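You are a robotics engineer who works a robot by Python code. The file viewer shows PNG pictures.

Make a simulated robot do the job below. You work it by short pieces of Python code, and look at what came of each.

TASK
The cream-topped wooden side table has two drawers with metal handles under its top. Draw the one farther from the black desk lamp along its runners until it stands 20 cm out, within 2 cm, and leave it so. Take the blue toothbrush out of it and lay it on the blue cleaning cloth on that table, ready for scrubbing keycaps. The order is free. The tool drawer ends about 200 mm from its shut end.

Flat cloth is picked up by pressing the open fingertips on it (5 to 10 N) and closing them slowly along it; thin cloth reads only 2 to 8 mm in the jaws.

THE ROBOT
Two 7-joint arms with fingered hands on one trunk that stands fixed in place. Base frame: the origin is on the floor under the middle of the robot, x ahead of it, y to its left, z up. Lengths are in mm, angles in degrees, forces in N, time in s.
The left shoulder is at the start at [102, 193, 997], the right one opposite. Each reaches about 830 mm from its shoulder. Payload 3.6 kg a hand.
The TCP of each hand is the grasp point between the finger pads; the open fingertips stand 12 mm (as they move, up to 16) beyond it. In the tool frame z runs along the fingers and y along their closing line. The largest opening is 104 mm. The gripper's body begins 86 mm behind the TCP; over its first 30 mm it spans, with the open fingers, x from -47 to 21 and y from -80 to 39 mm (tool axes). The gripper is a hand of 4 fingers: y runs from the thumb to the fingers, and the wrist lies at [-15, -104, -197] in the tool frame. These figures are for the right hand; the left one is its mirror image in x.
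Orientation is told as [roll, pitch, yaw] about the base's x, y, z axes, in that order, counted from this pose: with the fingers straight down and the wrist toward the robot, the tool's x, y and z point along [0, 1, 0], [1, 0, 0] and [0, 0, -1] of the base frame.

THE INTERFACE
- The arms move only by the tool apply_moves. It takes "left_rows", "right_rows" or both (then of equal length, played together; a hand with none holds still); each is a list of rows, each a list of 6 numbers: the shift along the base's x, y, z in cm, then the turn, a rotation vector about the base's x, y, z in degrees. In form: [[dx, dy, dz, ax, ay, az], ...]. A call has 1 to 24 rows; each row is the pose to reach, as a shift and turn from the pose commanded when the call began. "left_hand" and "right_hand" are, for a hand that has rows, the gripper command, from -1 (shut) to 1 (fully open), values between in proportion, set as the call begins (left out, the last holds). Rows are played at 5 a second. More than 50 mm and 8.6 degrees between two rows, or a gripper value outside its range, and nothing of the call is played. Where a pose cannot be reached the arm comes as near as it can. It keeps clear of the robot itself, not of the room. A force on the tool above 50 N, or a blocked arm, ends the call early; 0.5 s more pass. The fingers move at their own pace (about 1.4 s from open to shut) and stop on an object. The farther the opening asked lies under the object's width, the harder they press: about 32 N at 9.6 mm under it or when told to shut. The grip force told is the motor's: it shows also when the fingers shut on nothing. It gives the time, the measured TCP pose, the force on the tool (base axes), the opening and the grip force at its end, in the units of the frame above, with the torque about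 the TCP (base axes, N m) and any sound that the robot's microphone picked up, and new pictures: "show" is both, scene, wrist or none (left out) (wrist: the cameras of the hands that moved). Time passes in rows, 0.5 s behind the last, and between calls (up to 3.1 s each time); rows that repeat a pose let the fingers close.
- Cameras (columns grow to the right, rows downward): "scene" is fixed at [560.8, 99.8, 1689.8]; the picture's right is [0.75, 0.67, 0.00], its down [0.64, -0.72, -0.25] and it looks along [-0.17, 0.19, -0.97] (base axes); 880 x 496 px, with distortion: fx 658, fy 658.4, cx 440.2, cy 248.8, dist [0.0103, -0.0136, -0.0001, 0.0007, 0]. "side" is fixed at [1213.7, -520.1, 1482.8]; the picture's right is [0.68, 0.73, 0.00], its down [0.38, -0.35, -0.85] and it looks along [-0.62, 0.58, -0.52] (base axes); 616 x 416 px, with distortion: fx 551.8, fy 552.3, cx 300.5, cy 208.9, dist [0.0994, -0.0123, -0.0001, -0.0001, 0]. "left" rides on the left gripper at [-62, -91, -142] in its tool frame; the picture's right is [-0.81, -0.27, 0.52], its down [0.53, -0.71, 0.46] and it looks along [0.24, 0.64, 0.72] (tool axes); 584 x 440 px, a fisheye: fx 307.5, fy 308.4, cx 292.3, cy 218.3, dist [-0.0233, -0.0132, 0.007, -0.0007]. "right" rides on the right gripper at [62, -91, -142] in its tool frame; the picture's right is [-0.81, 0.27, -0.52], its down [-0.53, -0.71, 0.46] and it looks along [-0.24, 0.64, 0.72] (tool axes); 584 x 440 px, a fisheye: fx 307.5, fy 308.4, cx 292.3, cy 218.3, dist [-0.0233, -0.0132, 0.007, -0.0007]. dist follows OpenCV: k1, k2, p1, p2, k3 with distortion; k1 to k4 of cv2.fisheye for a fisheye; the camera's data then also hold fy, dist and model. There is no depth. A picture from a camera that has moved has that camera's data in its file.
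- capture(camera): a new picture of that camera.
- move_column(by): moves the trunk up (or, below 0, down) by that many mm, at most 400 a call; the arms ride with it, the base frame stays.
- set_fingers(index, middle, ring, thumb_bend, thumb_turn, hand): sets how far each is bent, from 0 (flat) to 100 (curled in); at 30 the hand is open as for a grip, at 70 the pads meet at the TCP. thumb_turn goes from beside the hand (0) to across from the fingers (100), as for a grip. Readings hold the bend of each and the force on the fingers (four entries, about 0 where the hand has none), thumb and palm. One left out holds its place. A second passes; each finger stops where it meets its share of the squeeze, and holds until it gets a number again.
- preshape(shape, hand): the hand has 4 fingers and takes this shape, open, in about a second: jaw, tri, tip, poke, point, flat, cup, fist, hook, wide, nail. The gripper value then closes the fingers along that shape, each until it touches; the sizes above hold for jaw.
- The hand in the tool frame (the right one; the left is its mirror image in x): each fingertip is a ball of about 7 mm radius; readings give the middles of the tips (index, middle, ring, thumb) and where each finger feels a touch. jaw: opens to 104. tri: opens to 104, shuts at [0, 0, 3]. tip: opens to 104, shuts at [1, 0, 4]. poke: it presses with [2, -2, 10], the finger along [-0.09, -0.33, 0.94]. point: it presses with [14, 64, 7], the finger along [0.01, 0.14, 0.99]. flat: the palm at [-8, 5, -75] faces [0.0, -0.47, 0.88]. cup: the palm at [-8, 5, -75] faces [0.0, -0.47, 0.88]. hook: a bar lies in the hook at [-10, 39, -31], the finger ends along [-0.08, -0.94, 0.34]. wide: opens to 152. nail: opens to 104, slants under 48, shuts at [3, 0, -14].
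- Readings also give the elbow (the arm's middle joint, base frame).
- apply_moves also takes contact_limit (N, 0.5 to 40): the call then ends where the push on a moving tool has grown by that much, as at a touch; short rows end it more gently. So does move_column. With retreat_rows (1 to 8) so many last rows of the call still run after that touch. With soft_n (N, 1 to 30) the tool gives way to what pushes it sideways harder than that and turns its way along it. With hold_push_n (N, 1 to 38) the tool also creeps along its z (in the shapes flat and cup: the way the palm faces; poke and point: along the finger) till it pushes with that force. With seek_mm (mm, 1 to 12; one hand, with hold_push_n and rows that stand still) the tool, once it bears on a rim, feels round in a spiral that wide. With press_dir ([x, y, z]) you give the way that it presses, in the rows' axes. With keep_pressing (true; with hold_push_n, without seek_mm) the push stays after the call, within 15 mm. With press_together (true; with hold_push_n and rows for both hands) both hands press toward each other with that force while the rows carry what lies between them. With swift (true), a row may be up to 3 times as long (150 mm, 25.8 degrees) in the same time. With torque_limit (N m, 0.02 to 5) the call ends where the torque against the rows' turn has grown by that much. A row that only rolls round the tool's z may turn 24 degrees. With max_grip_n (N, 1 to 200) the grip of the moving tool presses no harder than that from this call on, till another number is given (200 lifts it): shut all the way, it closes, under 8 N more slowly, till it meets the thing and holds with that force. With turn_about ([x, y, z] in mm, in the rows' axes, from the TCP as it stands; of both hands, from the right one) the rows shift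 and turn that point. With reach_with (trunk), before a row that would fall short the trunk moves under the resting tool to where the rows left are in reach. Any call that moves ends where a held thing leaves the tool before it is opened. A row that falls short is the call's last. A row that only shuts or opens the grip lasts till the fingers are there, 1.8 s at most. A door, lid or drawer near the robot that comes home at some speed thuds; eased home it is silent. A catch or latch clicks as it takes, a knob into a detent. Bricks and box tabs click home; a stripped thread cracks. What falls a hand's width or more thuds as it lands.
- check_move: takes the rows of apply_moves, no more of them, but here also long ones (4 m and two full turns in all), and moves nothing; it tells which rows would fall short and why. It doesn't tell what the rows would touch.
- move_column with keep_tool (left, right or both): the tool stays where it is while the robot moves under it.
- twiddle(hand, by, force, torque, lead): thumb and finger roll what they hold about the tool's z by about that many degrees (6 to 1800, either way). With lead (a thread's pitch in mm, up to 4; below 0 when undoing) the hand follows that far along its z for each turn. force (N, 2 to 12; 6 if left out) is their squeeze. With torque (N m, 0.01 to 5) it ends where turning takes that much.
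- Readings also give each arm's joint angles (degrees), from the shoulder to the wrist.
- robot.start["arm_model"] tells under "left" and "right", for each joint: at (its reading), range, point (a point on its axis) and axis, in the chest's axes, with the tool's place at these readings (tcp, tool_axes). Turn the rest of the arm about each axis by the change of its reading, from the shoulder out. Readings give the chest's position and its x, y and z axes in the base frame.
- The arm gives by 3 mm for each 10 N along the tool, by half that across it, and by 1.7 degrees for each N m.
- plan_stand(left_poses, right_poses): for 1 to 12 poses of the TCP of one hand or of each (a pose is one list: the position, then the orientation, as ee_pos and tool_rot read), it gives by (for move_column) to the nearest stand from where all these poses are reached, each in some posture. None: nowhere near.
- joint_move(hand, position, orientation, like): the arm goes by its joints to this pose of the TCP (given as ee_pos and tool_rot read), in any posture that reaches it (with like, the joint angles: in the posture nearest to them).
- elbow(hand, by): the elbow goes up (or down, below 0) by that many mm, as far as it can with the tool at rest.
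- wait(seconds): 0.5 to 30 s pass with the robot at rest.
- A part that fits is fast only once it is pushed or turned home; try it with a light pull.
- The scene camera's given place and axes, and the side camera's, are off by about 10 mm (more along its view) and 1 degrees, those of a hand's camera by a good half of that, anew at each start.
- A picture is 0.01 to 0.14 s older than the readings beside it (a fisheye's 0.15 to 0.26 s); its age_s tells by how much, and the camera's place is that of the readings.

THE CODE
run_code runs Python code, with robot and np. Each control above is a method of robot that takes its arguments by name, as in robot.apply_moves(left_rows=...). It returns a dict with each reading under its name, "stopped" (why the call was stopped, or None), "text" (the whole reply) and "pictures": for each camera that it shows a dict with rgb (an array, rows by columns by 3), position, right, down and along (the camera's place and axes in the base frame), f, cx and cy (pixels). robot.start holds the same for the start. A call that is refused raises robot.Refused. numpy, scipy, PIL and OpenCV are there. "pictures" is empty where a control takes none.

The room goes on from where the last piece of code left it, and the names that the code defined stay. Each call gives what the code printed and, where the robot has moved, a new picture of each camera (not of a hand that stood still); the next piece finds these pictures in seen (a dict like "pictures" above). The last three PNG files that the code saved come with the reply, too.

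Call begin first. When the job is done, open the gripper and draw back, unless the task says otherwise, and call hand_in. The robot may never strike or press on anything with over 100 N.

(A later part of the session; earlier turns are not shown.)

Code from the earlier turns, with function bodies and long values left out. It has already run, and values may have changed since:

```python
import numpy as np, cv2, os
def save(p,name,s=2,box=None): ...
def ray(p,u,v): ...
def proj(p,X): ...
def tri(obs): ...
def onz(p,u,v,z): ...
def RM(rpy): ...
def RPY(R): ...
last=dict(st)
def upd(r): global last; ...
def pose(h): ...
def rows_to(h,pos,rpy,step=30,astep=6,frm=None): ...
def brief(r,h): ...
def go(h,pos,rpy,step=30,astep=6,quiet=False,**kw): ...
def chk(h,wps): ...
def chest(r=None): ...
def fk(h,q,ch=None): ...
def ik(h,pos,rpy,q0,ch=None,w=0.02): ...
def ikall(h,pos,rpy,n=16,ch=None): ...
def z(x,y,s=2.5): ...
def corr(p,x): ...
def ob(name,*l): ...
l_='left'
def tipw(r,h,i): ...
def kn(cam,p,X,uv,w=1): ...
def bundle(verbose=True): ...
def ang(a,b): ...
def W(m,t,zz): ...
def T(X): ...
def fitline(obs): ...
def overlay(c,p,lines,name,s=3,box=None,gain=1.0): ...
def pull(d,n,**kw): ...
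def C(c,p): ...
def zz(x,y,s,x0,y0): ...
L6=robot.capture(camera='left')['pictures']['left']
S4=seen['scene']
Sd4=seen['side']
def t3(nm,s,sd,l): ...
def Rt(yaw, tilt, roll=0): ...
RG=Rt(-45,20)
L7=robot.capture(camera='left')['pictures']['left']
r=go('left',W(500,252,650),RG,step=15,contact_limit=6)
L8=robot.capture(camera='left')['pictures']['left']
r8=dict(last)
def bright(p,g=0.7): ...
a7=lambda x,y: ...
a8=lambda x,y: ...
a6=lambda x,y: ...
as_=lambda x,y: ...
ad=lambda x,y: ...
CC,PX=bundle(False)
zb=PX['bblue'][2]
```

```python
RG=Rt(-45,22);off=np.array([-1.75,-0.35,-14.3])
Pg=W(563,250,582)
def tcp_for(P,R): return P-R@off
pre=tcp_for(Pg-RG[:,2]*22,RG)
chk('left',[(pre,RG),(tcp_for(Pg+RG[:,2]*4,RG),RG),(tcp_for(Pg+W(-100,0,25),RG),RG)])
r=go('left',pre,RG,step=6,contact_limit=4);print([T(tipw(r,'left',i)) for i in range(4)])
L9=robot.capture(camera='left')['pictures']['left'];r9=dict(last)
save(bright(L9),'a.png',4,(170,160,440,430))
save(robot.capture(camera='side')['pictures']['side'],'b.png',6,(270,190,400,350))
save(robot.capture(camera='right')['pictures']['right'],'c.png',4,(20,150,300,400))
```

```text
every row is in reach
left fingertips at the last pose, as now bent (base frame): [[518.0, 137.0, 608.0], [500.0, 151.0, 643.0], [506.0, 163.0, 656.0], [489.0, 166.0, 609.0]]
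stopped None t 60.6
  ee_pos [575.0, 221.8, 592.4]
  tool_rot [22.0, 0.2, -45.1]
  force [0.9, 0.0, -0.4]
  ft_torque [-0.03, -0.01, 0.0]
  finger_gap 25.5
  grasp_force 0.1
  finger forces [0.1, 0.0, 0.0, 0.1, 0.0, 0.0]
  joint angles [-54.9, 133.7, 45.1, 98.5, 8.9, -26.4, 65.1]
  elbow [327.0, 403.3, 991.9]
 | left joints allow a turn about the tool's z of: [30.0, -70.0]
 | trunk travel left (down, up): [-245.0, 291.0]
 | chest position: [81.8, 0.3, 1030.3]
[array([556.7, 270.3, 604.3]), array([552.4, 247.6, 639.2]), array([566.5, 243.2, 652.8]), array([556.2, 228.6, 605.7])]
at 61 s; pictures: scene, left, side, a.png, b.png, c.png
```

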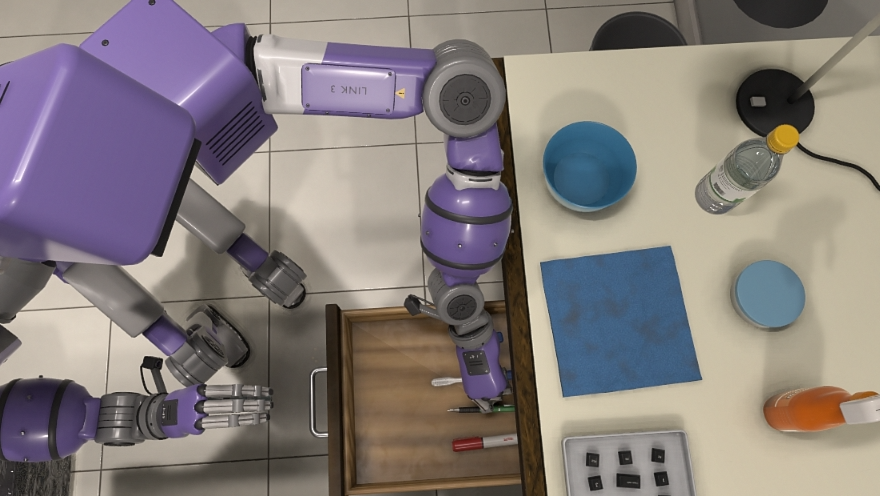

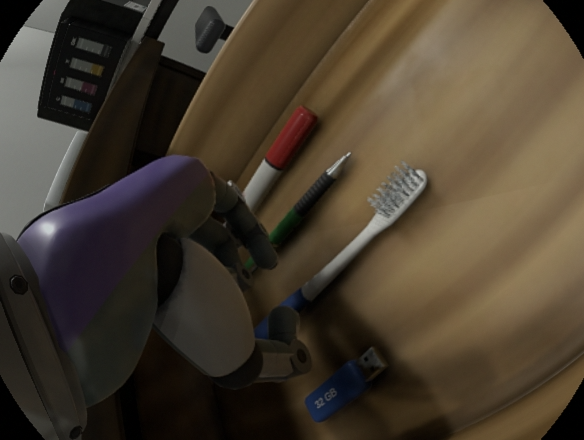

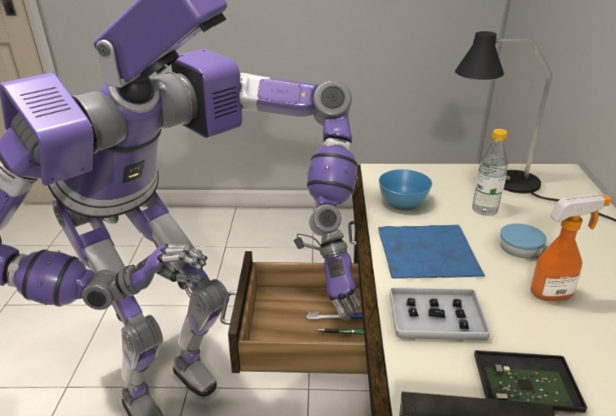

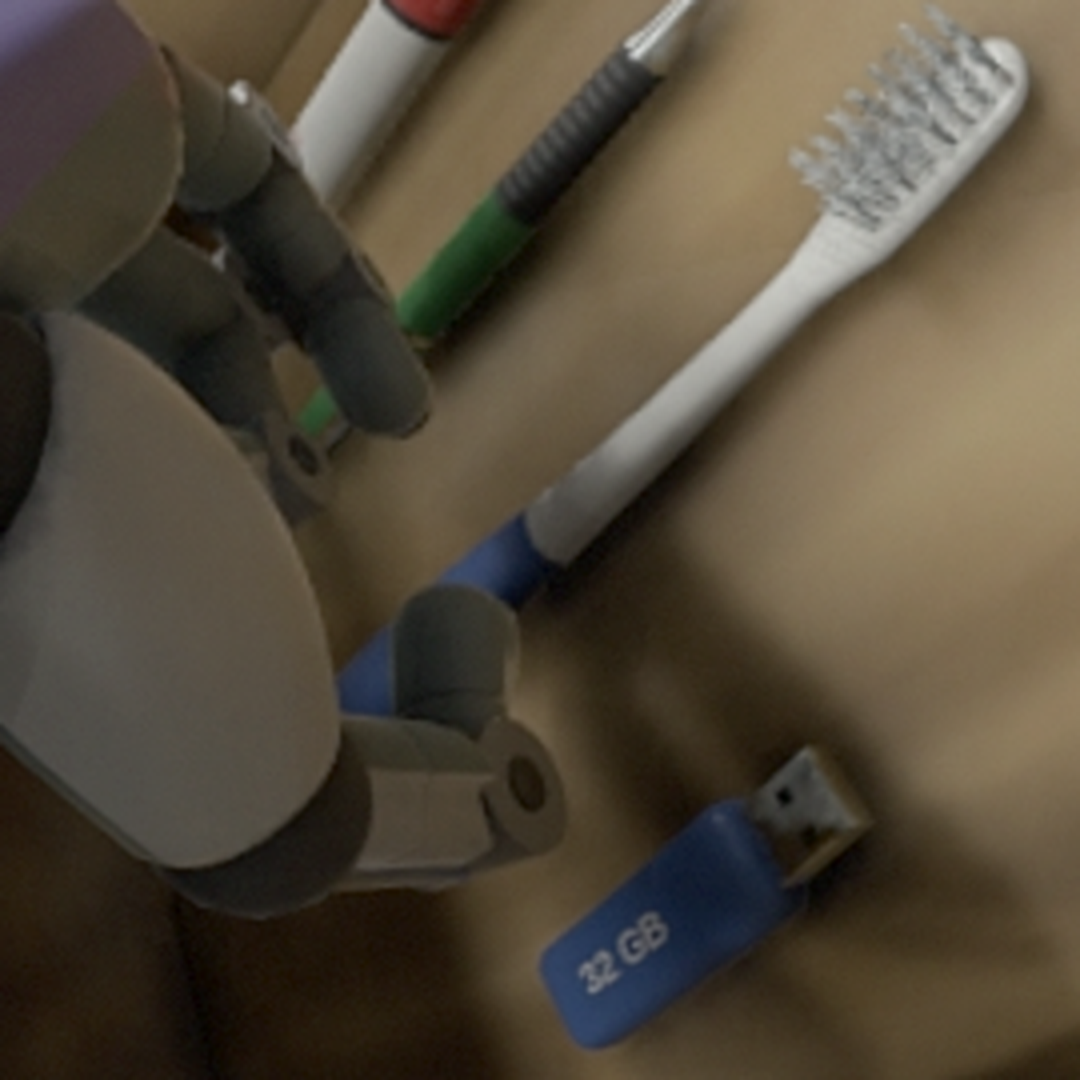

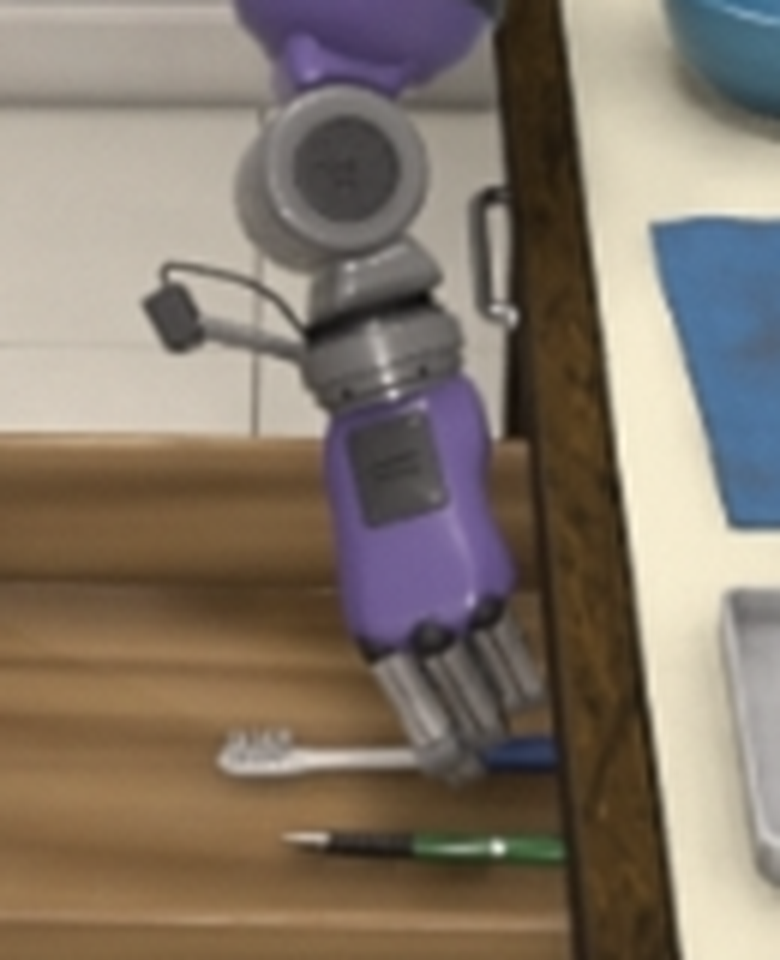

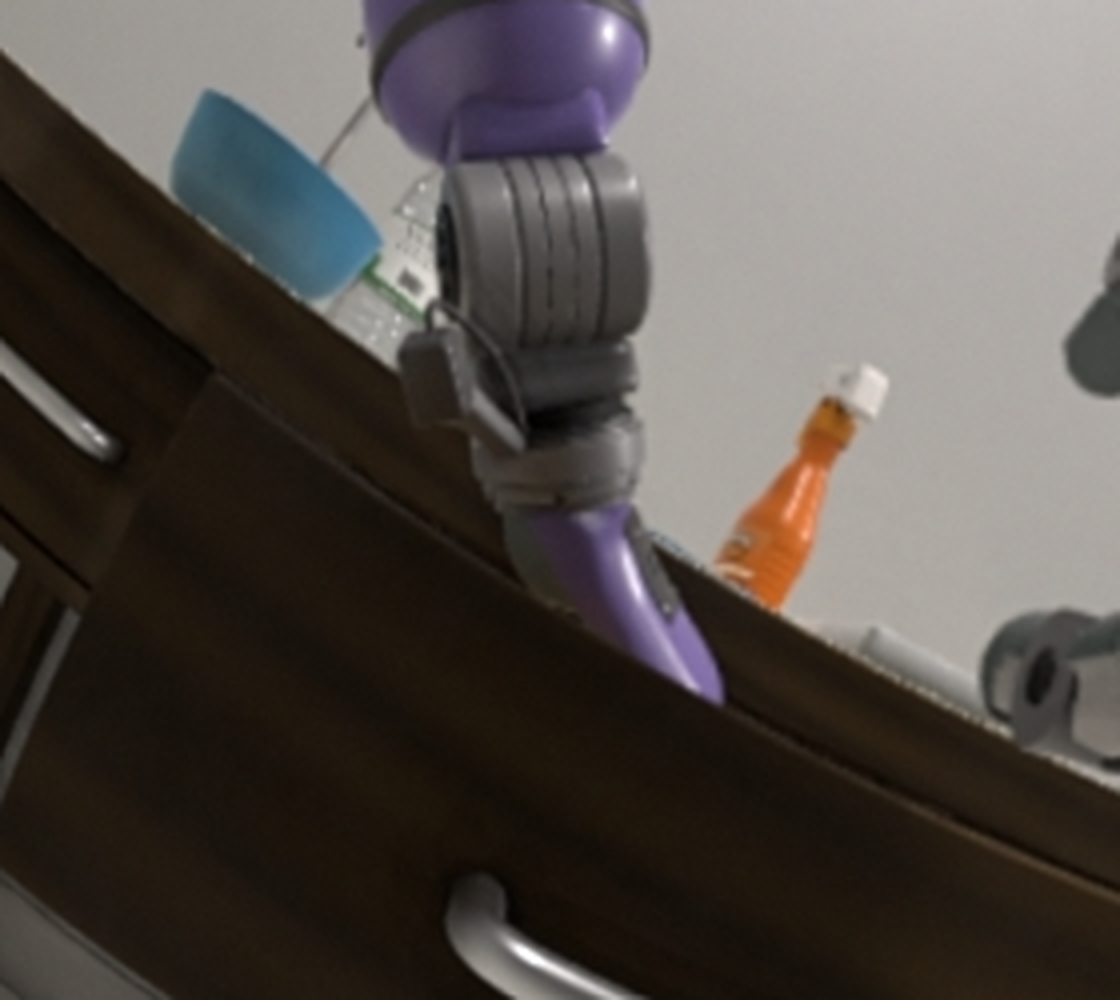

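```python
a9=lambda x,y:zz(x,y,4,170,160)
print('blue start seen now',T(onz(C('left',L9),*a9(543,540),581.5)))
d=RG[:,2]
rows=[list(np.r_[d*s/10,0,0,0]) for s in [4,8,12,15,17,19,21,22.5,24,25.5,27,28.5,30,31.5,33]]
r=upd(robot.apply_moves(left_rows=rows,contact_limit=3));brief(r,'left');print([T(tipw(r,'left',i)) for i in range(4)]);print([l for l in r['text'].split('\n') if 'touch' in l])
L10=robot.capture(camera='left')['pictures']['left']
save(bright(L10),'a.png',4,(170,160,440,430))
```

```text
blue start seen now [556.8 246.2 581.5]
stopped stopped in row 11 (left hand): the force on the tool changed by as much as was asked; the commanded pose now lies on the row's line, as far along as the tool got t 63.3
  ee_pos [580.2, 226.3, 572.9]
  tool_rot [22.0, 0.1, -45.1]
  force [-1.0, -0.2, 2.5]
  ft_torque [-0.03, 0.0, -0.02]
  finger_gap 26.3
  grasp_force 0.1
  finger forces [2.1, 0.1, 0.1, 0.0, 0.0, 0.1]
  joint angles [-59.3, 134.6, 47.3, 93.6, 6.1, -24.1, 66.3]
  elbow [328.1, 401.8, 973.2]
 | left joints allow a turn about the tool's z of: [30.0, -60.0]
 | trunk travel left (down, up): [-245.0, 291.0]
 | chest position: [81.6, 0.3, 1030.3]
 | stopped in row 11 (left hand): the force on the tool changed by as much as was asked; the commanded pose now lies on the row's line, as far along as the tool got
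[array([563.6, 270.8, 584.8]), array([559.3, 248. , 619.7]), array([573.4, 243.6, 633.3]), array([563. , 229.1, 586.2])]
['left_touch: [[-6.2, 15.6, -7.3], -, -, -]']
at 63 s; pictures: scene, left, side, a.png
```

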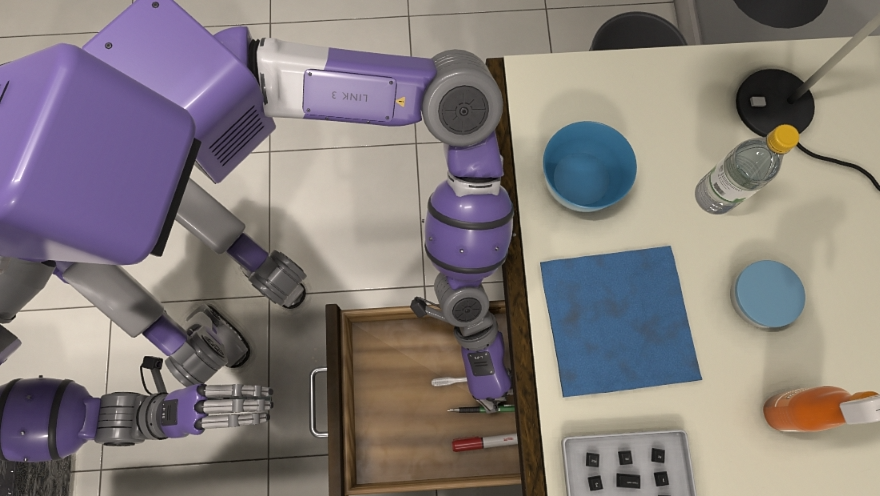

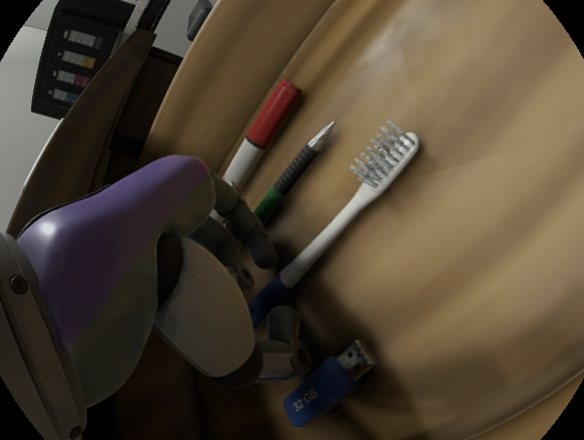

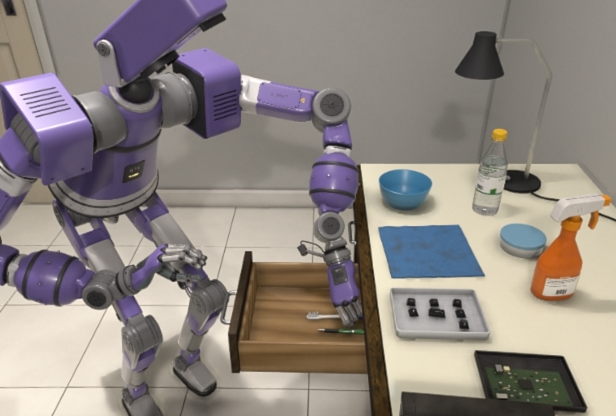

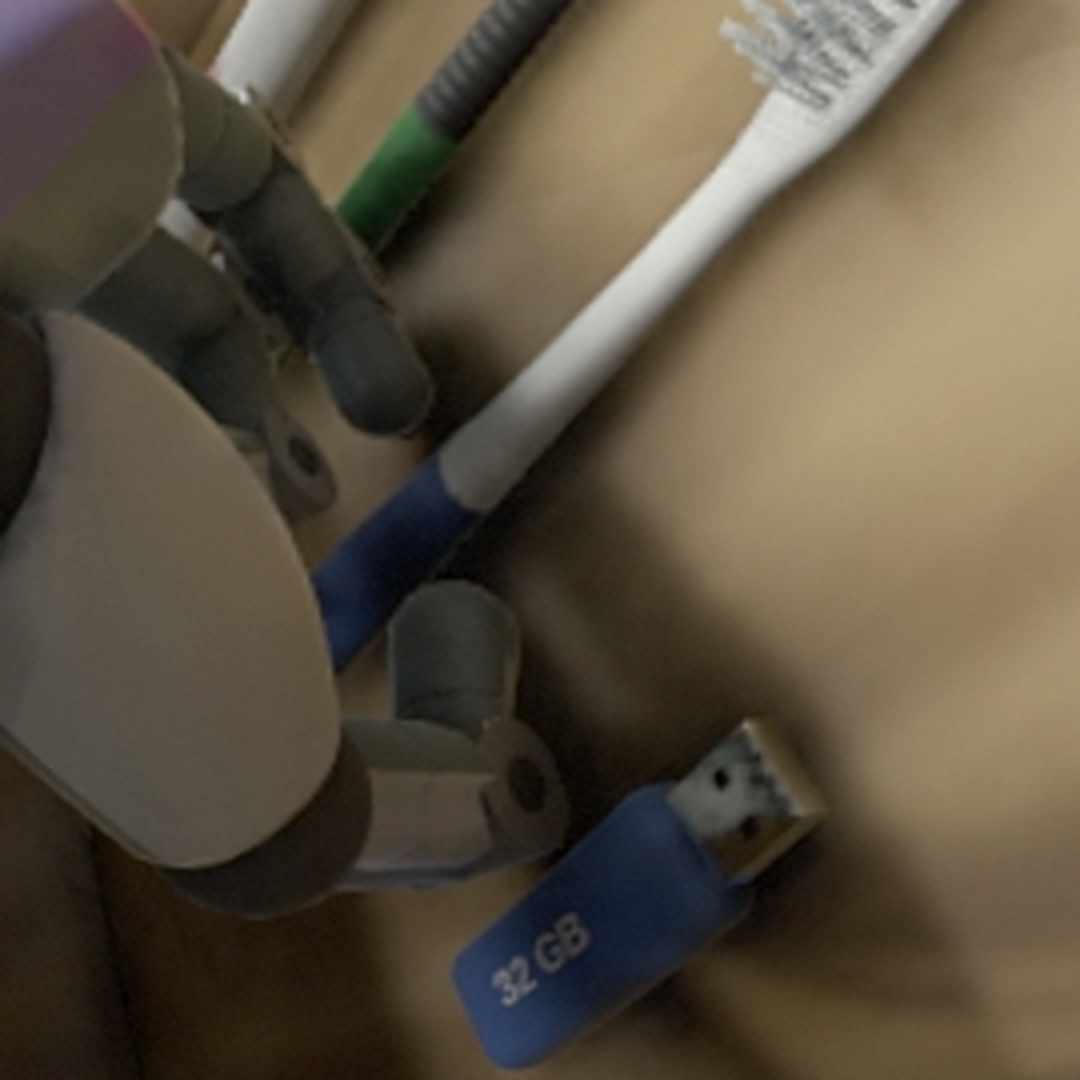

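```python
r=upd(robot.apply_moves(left_rows=[[0]*6]*8,left_hand=-1,max_grip_n=6,hold_push_n=3,press_dir=[0,0,-1]));brief(r,'left');print(r['left_fingertips'],[T(tipw(r,'left',i)) for i in range(4)]);print([l for l in r['text'].split('\n') if 'touch' in l])
L11=robot.capture(camera='left')['pictures']['left']
save(bright(L11),'a.png',4,(170,110,440,380))
```

```text
stopped None t 66.0
  ee_pos [579.8, 226.5, 571.5]
  tool_rot [22.0, 0.2, -45.1]
  force [0.1, -0.6, 3.7]
  ft_torque [-0.01, 0.04, 0.0]
  finger_gap 8.2
  grasp_force 6.5
  finger forces [7.8, 0.1, 0.0, 0.1, 6.3, 0.0]
  joint angles [-59.2, 134.5, 47.2, 93.9, 6.1, -24.3, 66.3]
  elbow [328.7, 402.2, 971.4]
 | left joints allow a turn about the tool's z of: [30.0, -60.0]
 | trunk travel left (down, up): [-245.0, 291.0]
 | chest position: [81.6, 0.2, 1030.4]
[[-2.3, 9.9, -13.5], [8.1, -1.6, -58.2], [25.1, -3.6, -64.7], [-3.3, -14.1, -15.5]] [array([562.9, 259.7, 583.1]), array([555.9, 248.4, 628.5]), array([569.2, 246.5, 640.9]), array([561.3, 235.8, 584.7])]
['left_touch: [[-1.7, 4.6, -8.8], -, -, [-1.5, -8.2, -9.5]]']
at 66 s; pictures: scene, left, side, a.png
```

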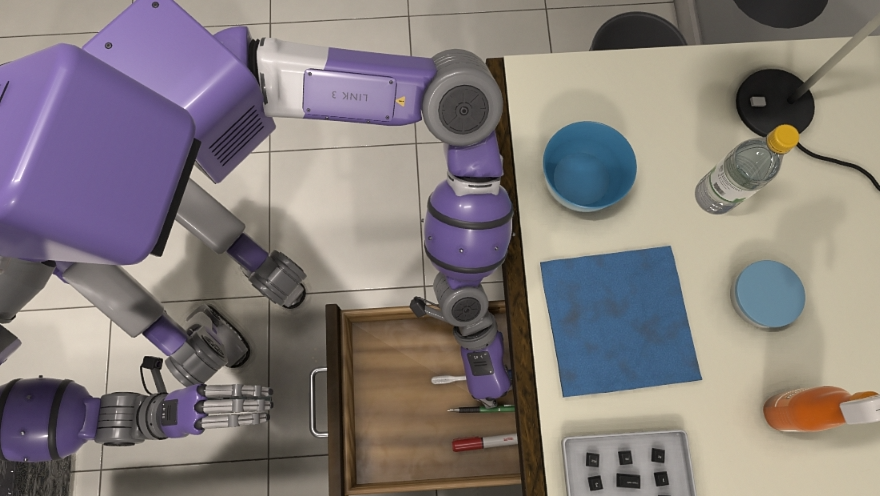

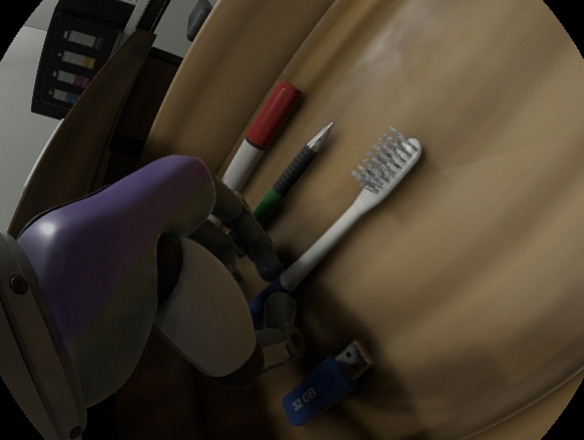

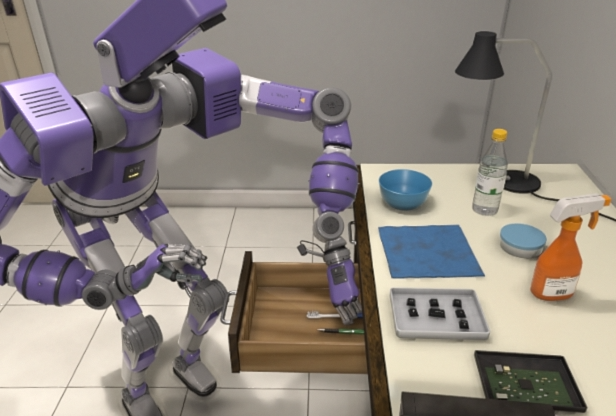

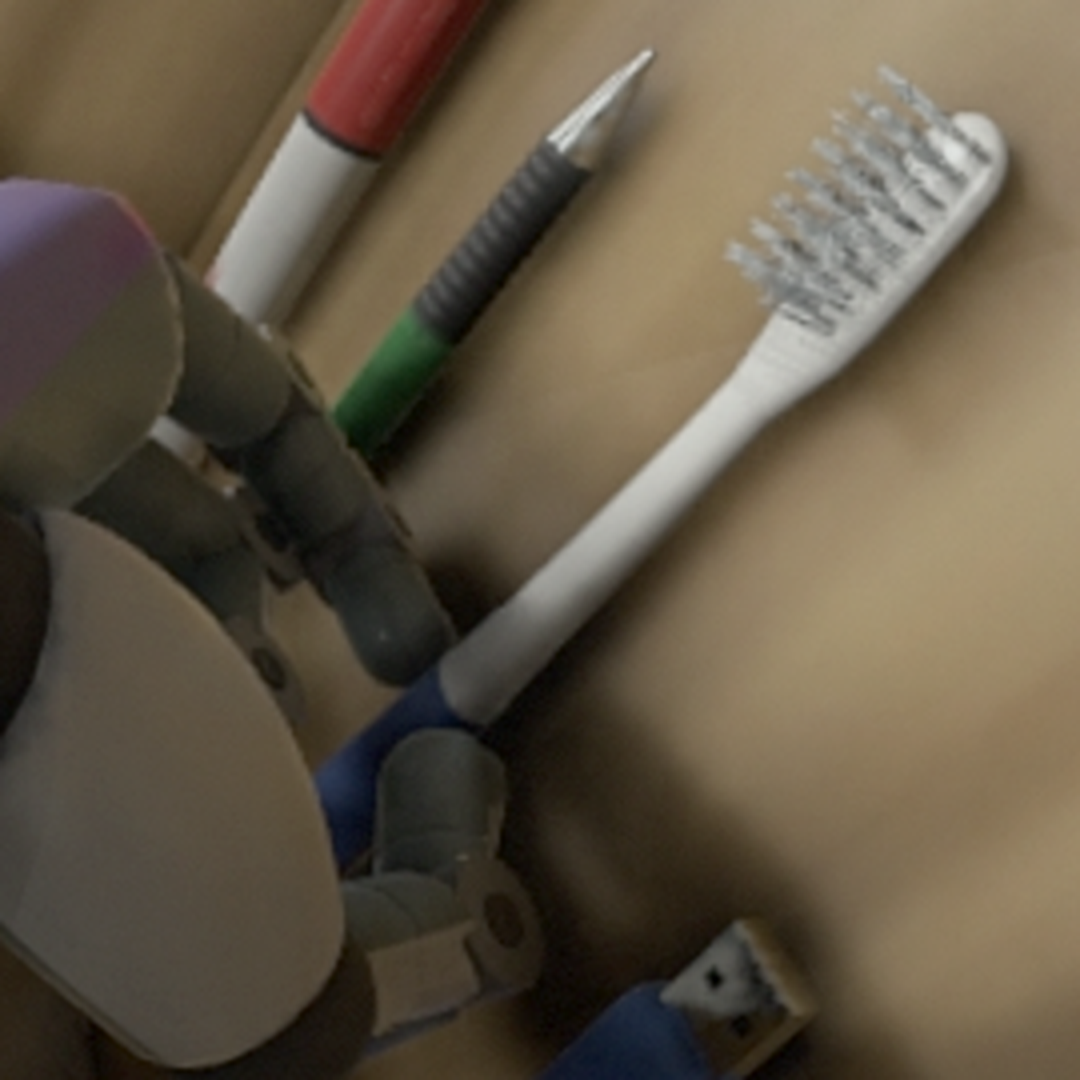

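```python
r11=dict(last)
rows=[list(np.r_[W(-0.35*s,0,s)/10,0,0,0]) for s in [2,5,8,12,16,16]]
r=upd(robot.apply_moves(left_rows=rows));brief(r,'left');print(r['left_fingertips']);print([l for l in r['text'].split('\n') if 'touch' in l])
L12=robot.capture(camera='left')['pictures']['left']
save(bright(L12),'a.png',4,(170,110,440,380))
```

```text
stopped None t 67.4
  ee_pos [575.8, 224.7, 588.1]
  tool_rot [22.0, 0.2, -45.1]
  force [0.4, 0.5, 0.1]
  ft_torque [0.04, -0.01, 0.0]
  finger_gap 7.0
  grasp_force 3.1
  finger forces [2.7, 0.0, 0.0, 0.0, 2.6, 0.1]
  joint angles [-56.1, 133.8, 45.7, 97.2, 8.2, -25.7, 65.3]
  elbow [327.1, 400.4, 984.2]
 | left joints allow a turn about the tool's z of: [30.0, -70.0]
 | trunk travel left (down, up): [-245.0, 291.0]
 | chest position: [81.8, 0.3, 1030.3]
[[-3.8, 10.1, -13.2], [7.5, -2.3, -52.9], [25.2, -6.0, -61.8], [-3.3, -14.1, -15.5]]
['left_touch: [[-1.9, 5.5, -10.5], -, -, [-1.0, -8.4, -10.0]]']
at 67 s; pictures: scene, left, side, a.png
```

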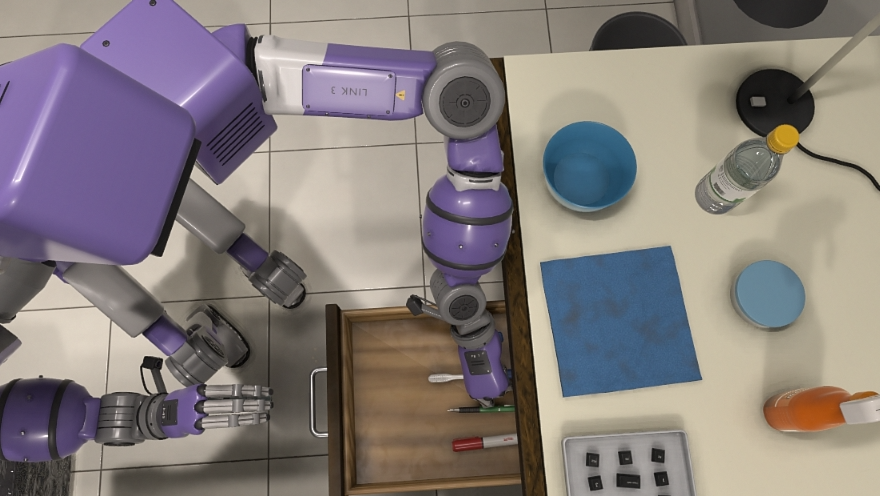

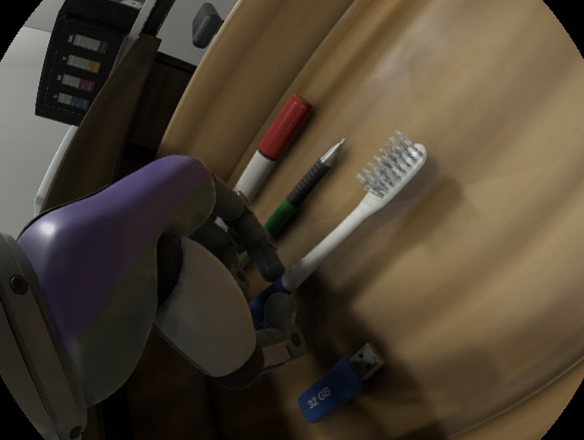

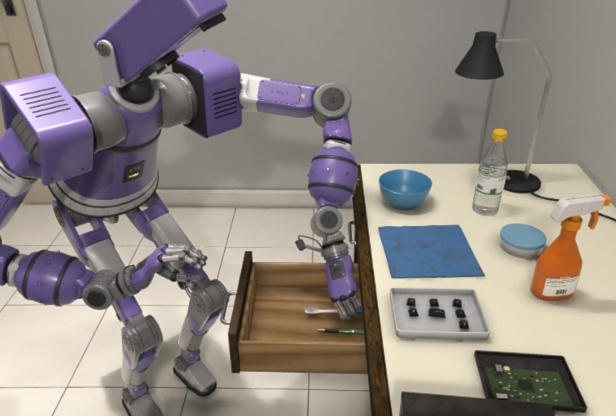

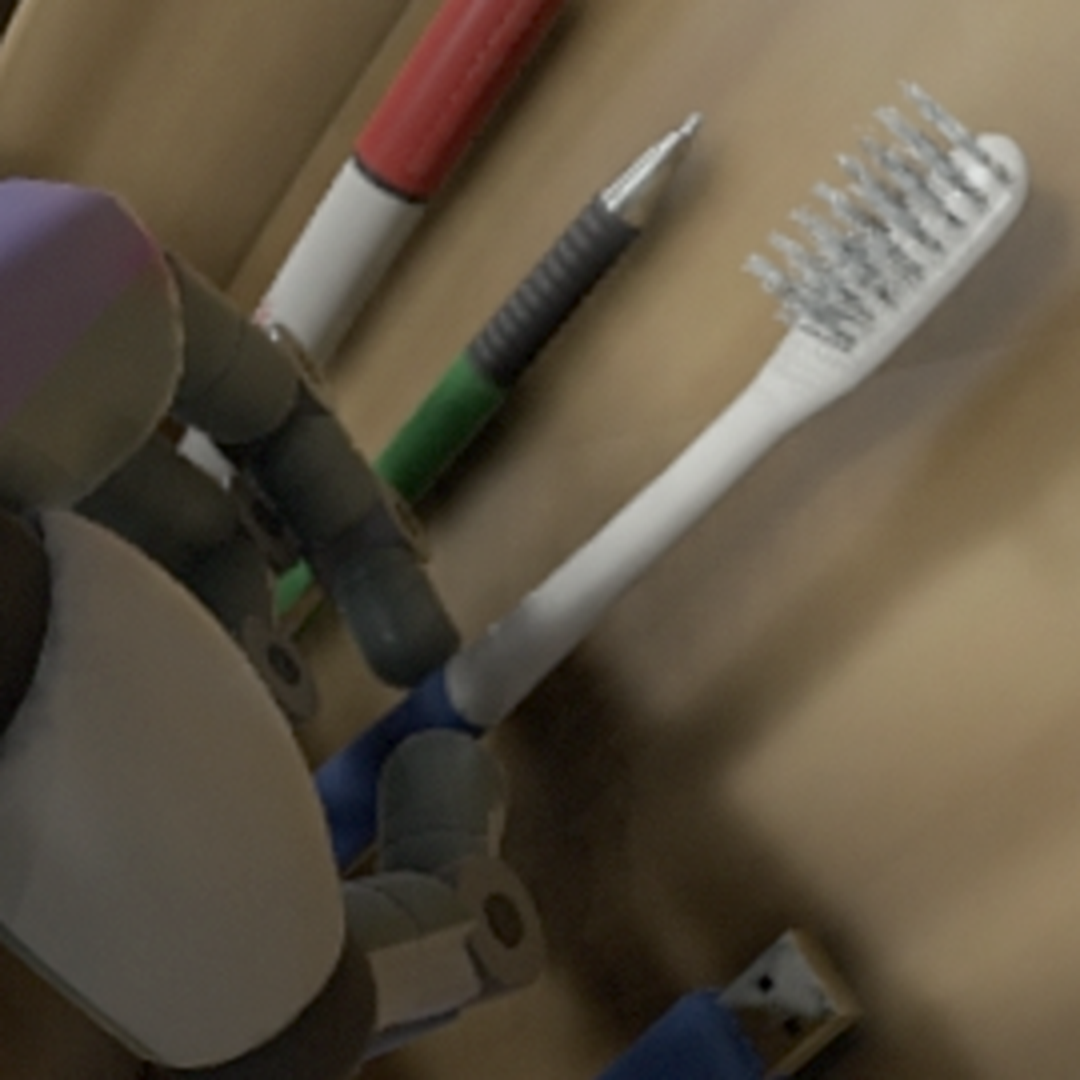

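```python
p,R=pose('left')
r=go('left',p+W(-92,0,14),R,step=6,max_grip_n=8);print(r['left_fingertips']);print([l for l in r['text'].split('\n') if 'touch' in l])
L13=robot.capture(camera='left')['pictures']['left']
save(bright(L13),'a.png',4,(170,110,440,380))
Sd5=robot.capture(camera='side')['pictures']['side'];S5=robot.capture(camera='scene')['pictures']['scene']
save(Sd5,'b.png',7,(250,250,380,350));save(S5,'c.png',7,(350,330,520,430))
```

```text
stopped None t 70.9
  ee_pos [510.2, 157.1, 601.6]
  tool_rot [22.0, 0.2, -45.1]
  force [-0.1, -0.2, 0.0]
  ft_torque [0.02, 0.01, -0.03]
  finger_gap 7.5
  grasp_force 4.1
  finger forces [3.1, 0.1, 0.1, 0.0, 2.9, 0.0]
  joint angles [-57.5, 135.2, 47.8, 114.4, 6.6, -44.5, 67.8]
  elbow [330.3, 397.7, 980.6]
 | left joints allow a turn about the tool's z of: [30.0, -50.0]
 | trunk travel left (down, up): [-245.0, 291.0]
 | chest position: [81.8, 0.2, 1030.3]
[[-2.7, 9.8, -13.8], [7.5, -2.3, -52.9], [25.2, -6.0, -61.8], [-3.3, -14.1, -15.5]]
['left_touch: [[-1.7, 4.3, -8.6], -, -, [-2.8, -7.1, -9.5]]']
at 71 s; pictures: scene, left, side, a.png, b.png, c.png
```

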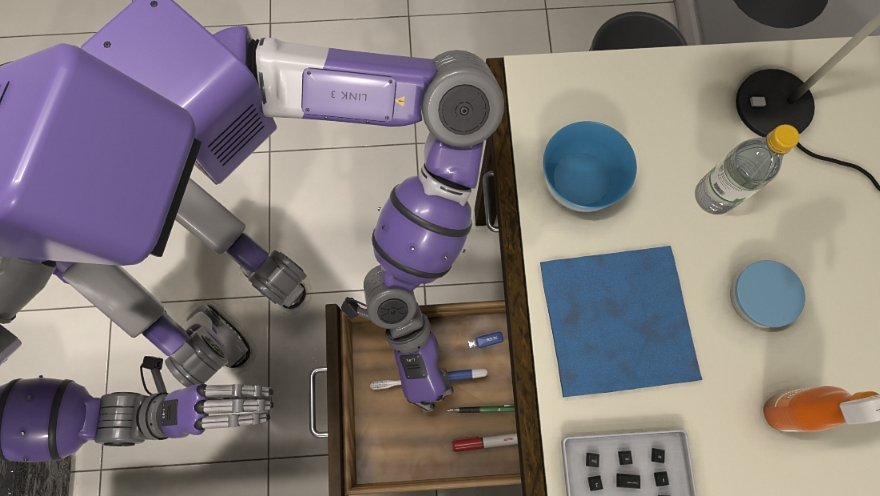

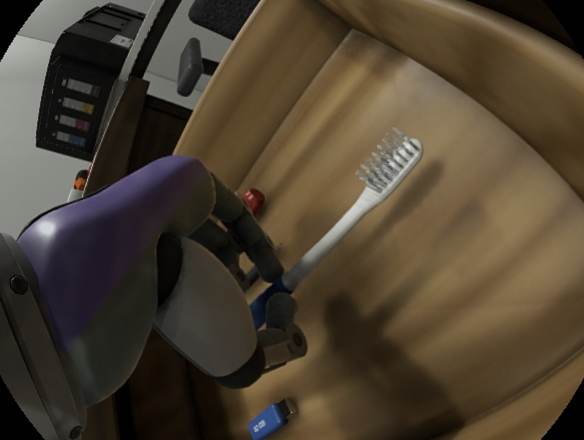

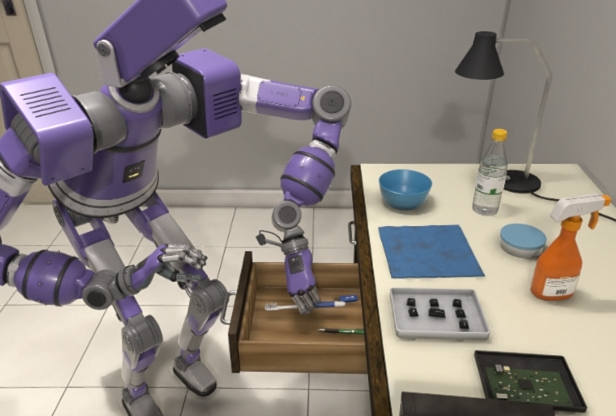

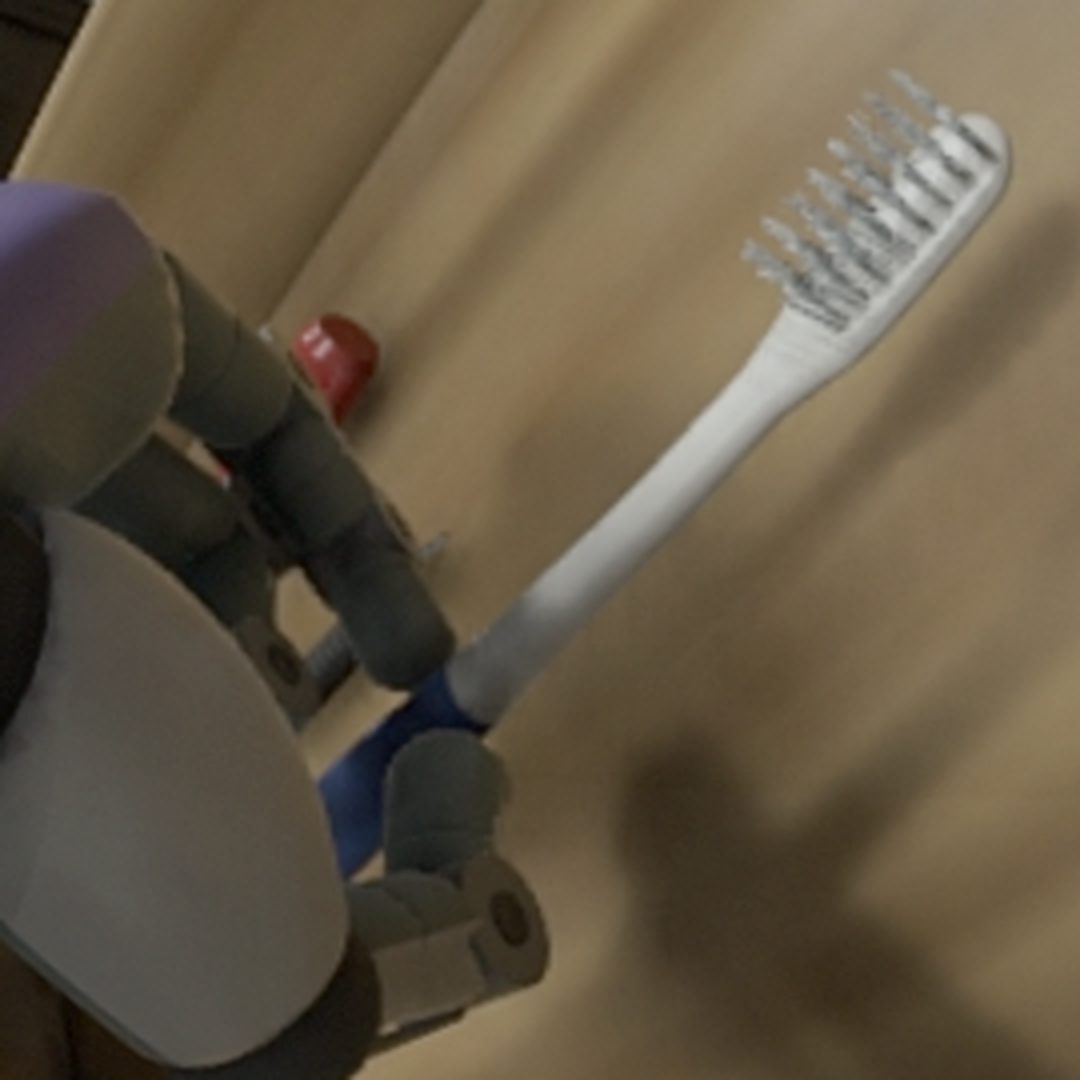

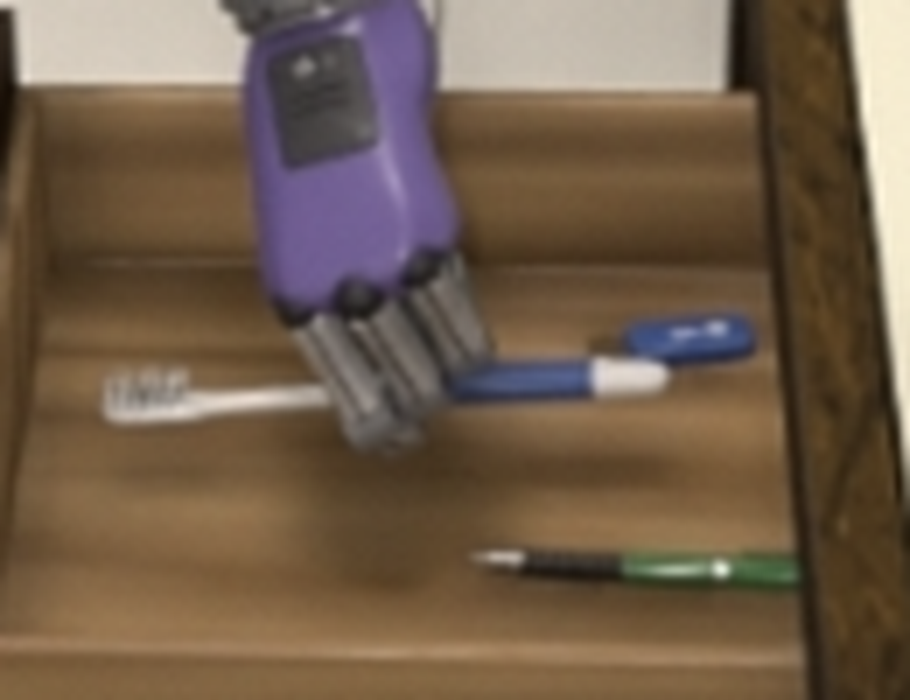

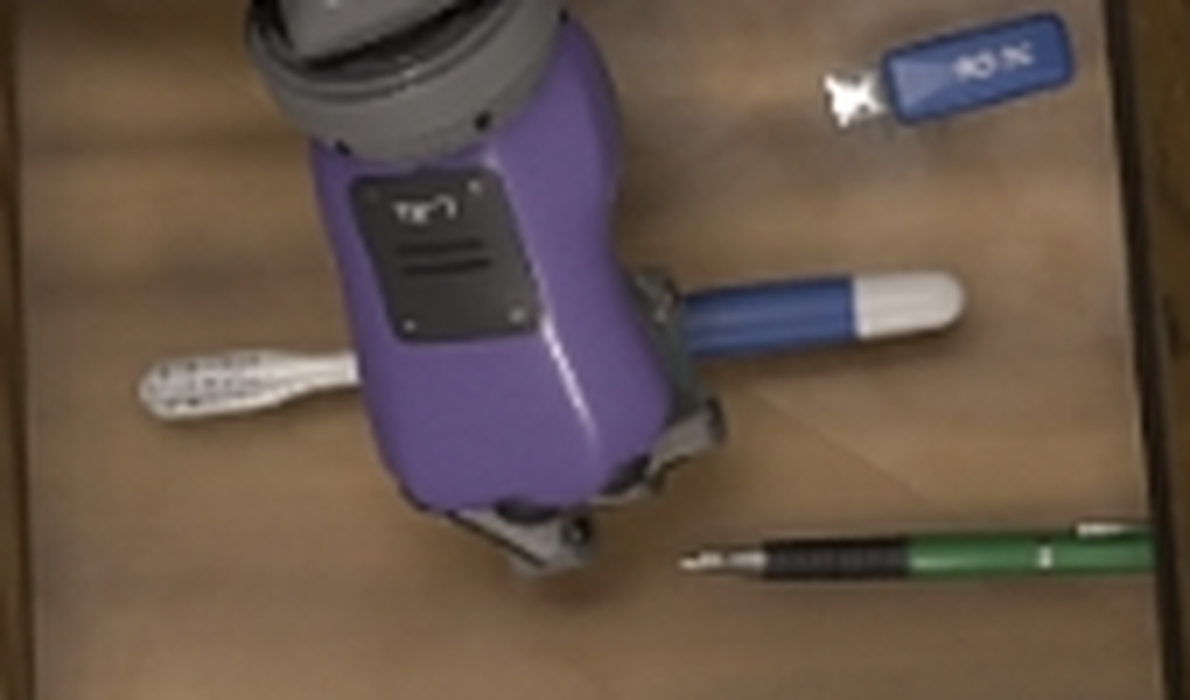

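```python
p,R=pose('left')
Xt,e1=tri([(C('scene',S5),*zz(138,388,7,350,330)),(C('side',Sd5),*zz(103,410,7,250,250))]);Xe,e2=tri([(C('scene',S5),*zz(965,298,7,350,330)),(C('side',Sd5),*zz(672,376,7,250,250))])
print(T(Xt),e1,T(Xe),e2)
tip_tool=R.T@(Xt-p);end_tool=R.T@(Xe-p);print(tip_tool,end_tool)
r=go('left',p+W(0,0,170),R,step=8);print(r['left_fingertips']);print([l for l in r['text'].split('\n') if 'touch' in l])
```

```text
[362.1 253.1 601.2] [0.4, 0.4] [553.  244.6 612.5] [0.7, 0.7]
[-101.89141779    3.58701932  -40.7488929 ] [79.33293641 -5.27085582 20.31633035]
stopped None t 75.8
  ee_pos [511.0, 157.9, 770.0]
  tool_rot [22.0, 0.2, -45.1]
  force [0.3, -0.9, 0.2]
  ft_torque [0.02, -0.05, -0.01]
  finger_gap 7.5
  grasp_force 3.9
  finger forces [3.7, 0.0, 0.0, 0.0, 3.6, 0.0]
  joint angles [-24.5, 129.5, 43.4, 131.0, 38.2, -45.6, 52.6]
  elbow [296.1, 420.8, 1102.1]
 | left joints allow a turn about the tool's z of: [30.0, -70.0]
 | trunk travel left (down, up): [-245.0, 291.0]
 | chest position: [81.8, 0.3, 1030.3]
[[-2.7, 9.8, -13.8], [7.5, -2.3, -52.9], [25.2, -6.0, -61.8], [-1.2, -13.6, -15.7]]
['left_touch: [[0.0, 4.5, -9.0], -, -, [-0.5, -8.2, -9.0]]']
at 76 s; pictures: scene, left, side
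```

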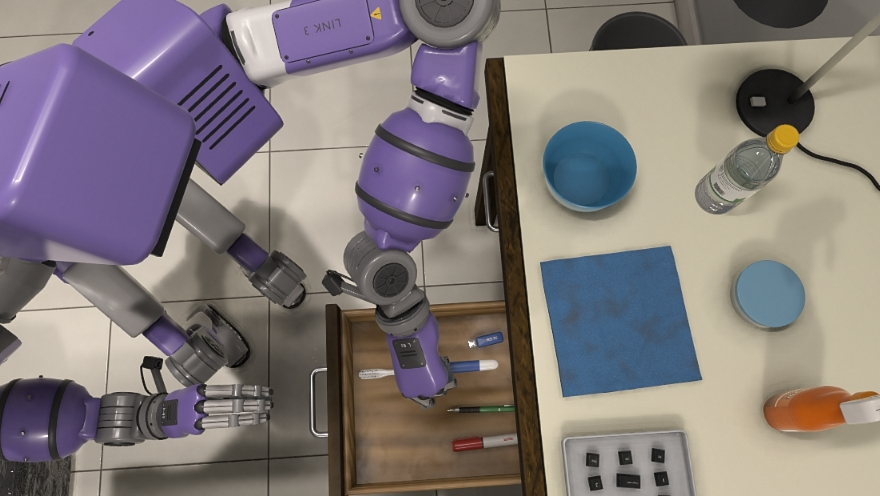

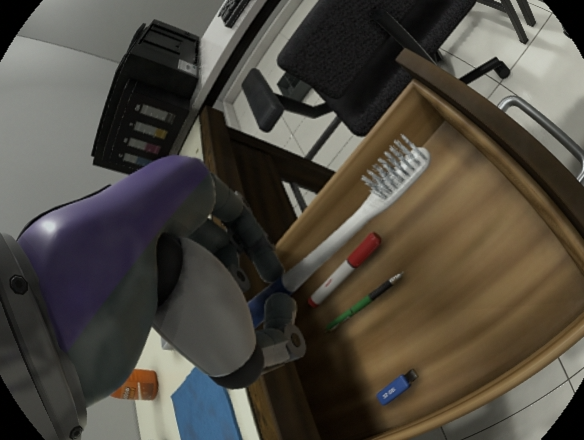

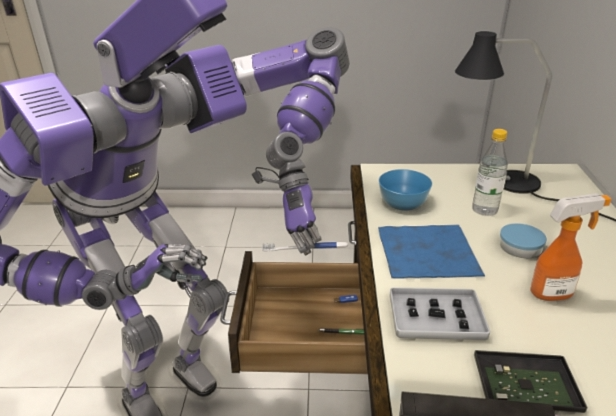

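```python
cc=np.mean([PX[n] for n in ['CNL','CNR','CFR','CFL']],0);print(cc)
RP=Rt(0,22);mid=(tip_tool+end_tool)/2
tgt=np.array([cc[0],cc[1],775.])-RP@mid;print(tgt)
p,R=pose('left')
w1=p+W(130,-20,12)
chk('left',[(w1,Rt(-32,22)),(tgt,RP),(tgt-[0,0,42],RP)])
r=go('left',w1,Rt(-32,22),step=8,astep=2,quiet=True);print(r['stopped'],r['left_finger_gap'],r['left_finger forces'])
if r['stopped'] is None and r['left_finger_gap']>4:
    r=go('left',tgt,RP,step=8,astep=2);print(r['left_fingertips'])
Sd6=robot.capture(camera='side')['pictures']['side'];S6=robot.capture(camera='scene')['pictures']['scene']
save(Sd6,'b.png',7,(360,180,510,300));save(S6,'c.png',5,(510,220,730,420))
```

```text
[656.08159134 389.24457748 731.84241615]
[656.92350959 403.52959367 769.75290688]
every row is in reach
left fingertips at the last pose, as now bent (base frame): [[666.0, 395.0, 741.0], [653.0, 390.0, 782.0], [650.0, 403.0, 796.0], [642.0, 396.0, 742.0]]
None 7.5 [3.8, 0.1, 0.0, 0.0, 3.6, 0.0]
stopped None t 84.1
  ee_pos [656.9, 404.2, 767.7]
  tool_rot [22.1, -0.3, 0.3]
  force [0.1, -0.5, -0.3]
  ft_torque [0.0, 0.03, 0.02]
  finger_gap 7.6
  grasp_force 3.5
  finger forces [2.9, 0.0, 0.1, 0.0, 2.8, 0.0]
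  joint angles [-27.9, 131.2, 37.7, 84.7, 61.6, -41.6, 48.7]
  elbow [304.7, 416.4, 1089.8]
 | left joints allow a turn about the tool's z of: [20.0, -80.0]
 | trunk travel left (down, up): [-245.0, 291.0]
 | chest position: [81.7, -0.0, 1029.6]
[[-2.7, 9.8, -13.8], [7.5, -2.3, -52.9], [25.2, -6.0, -61.8], [-3.4, -14.1, -14.7]]
at 84 s; pictures: scene, left, side, b.png, c.png
```

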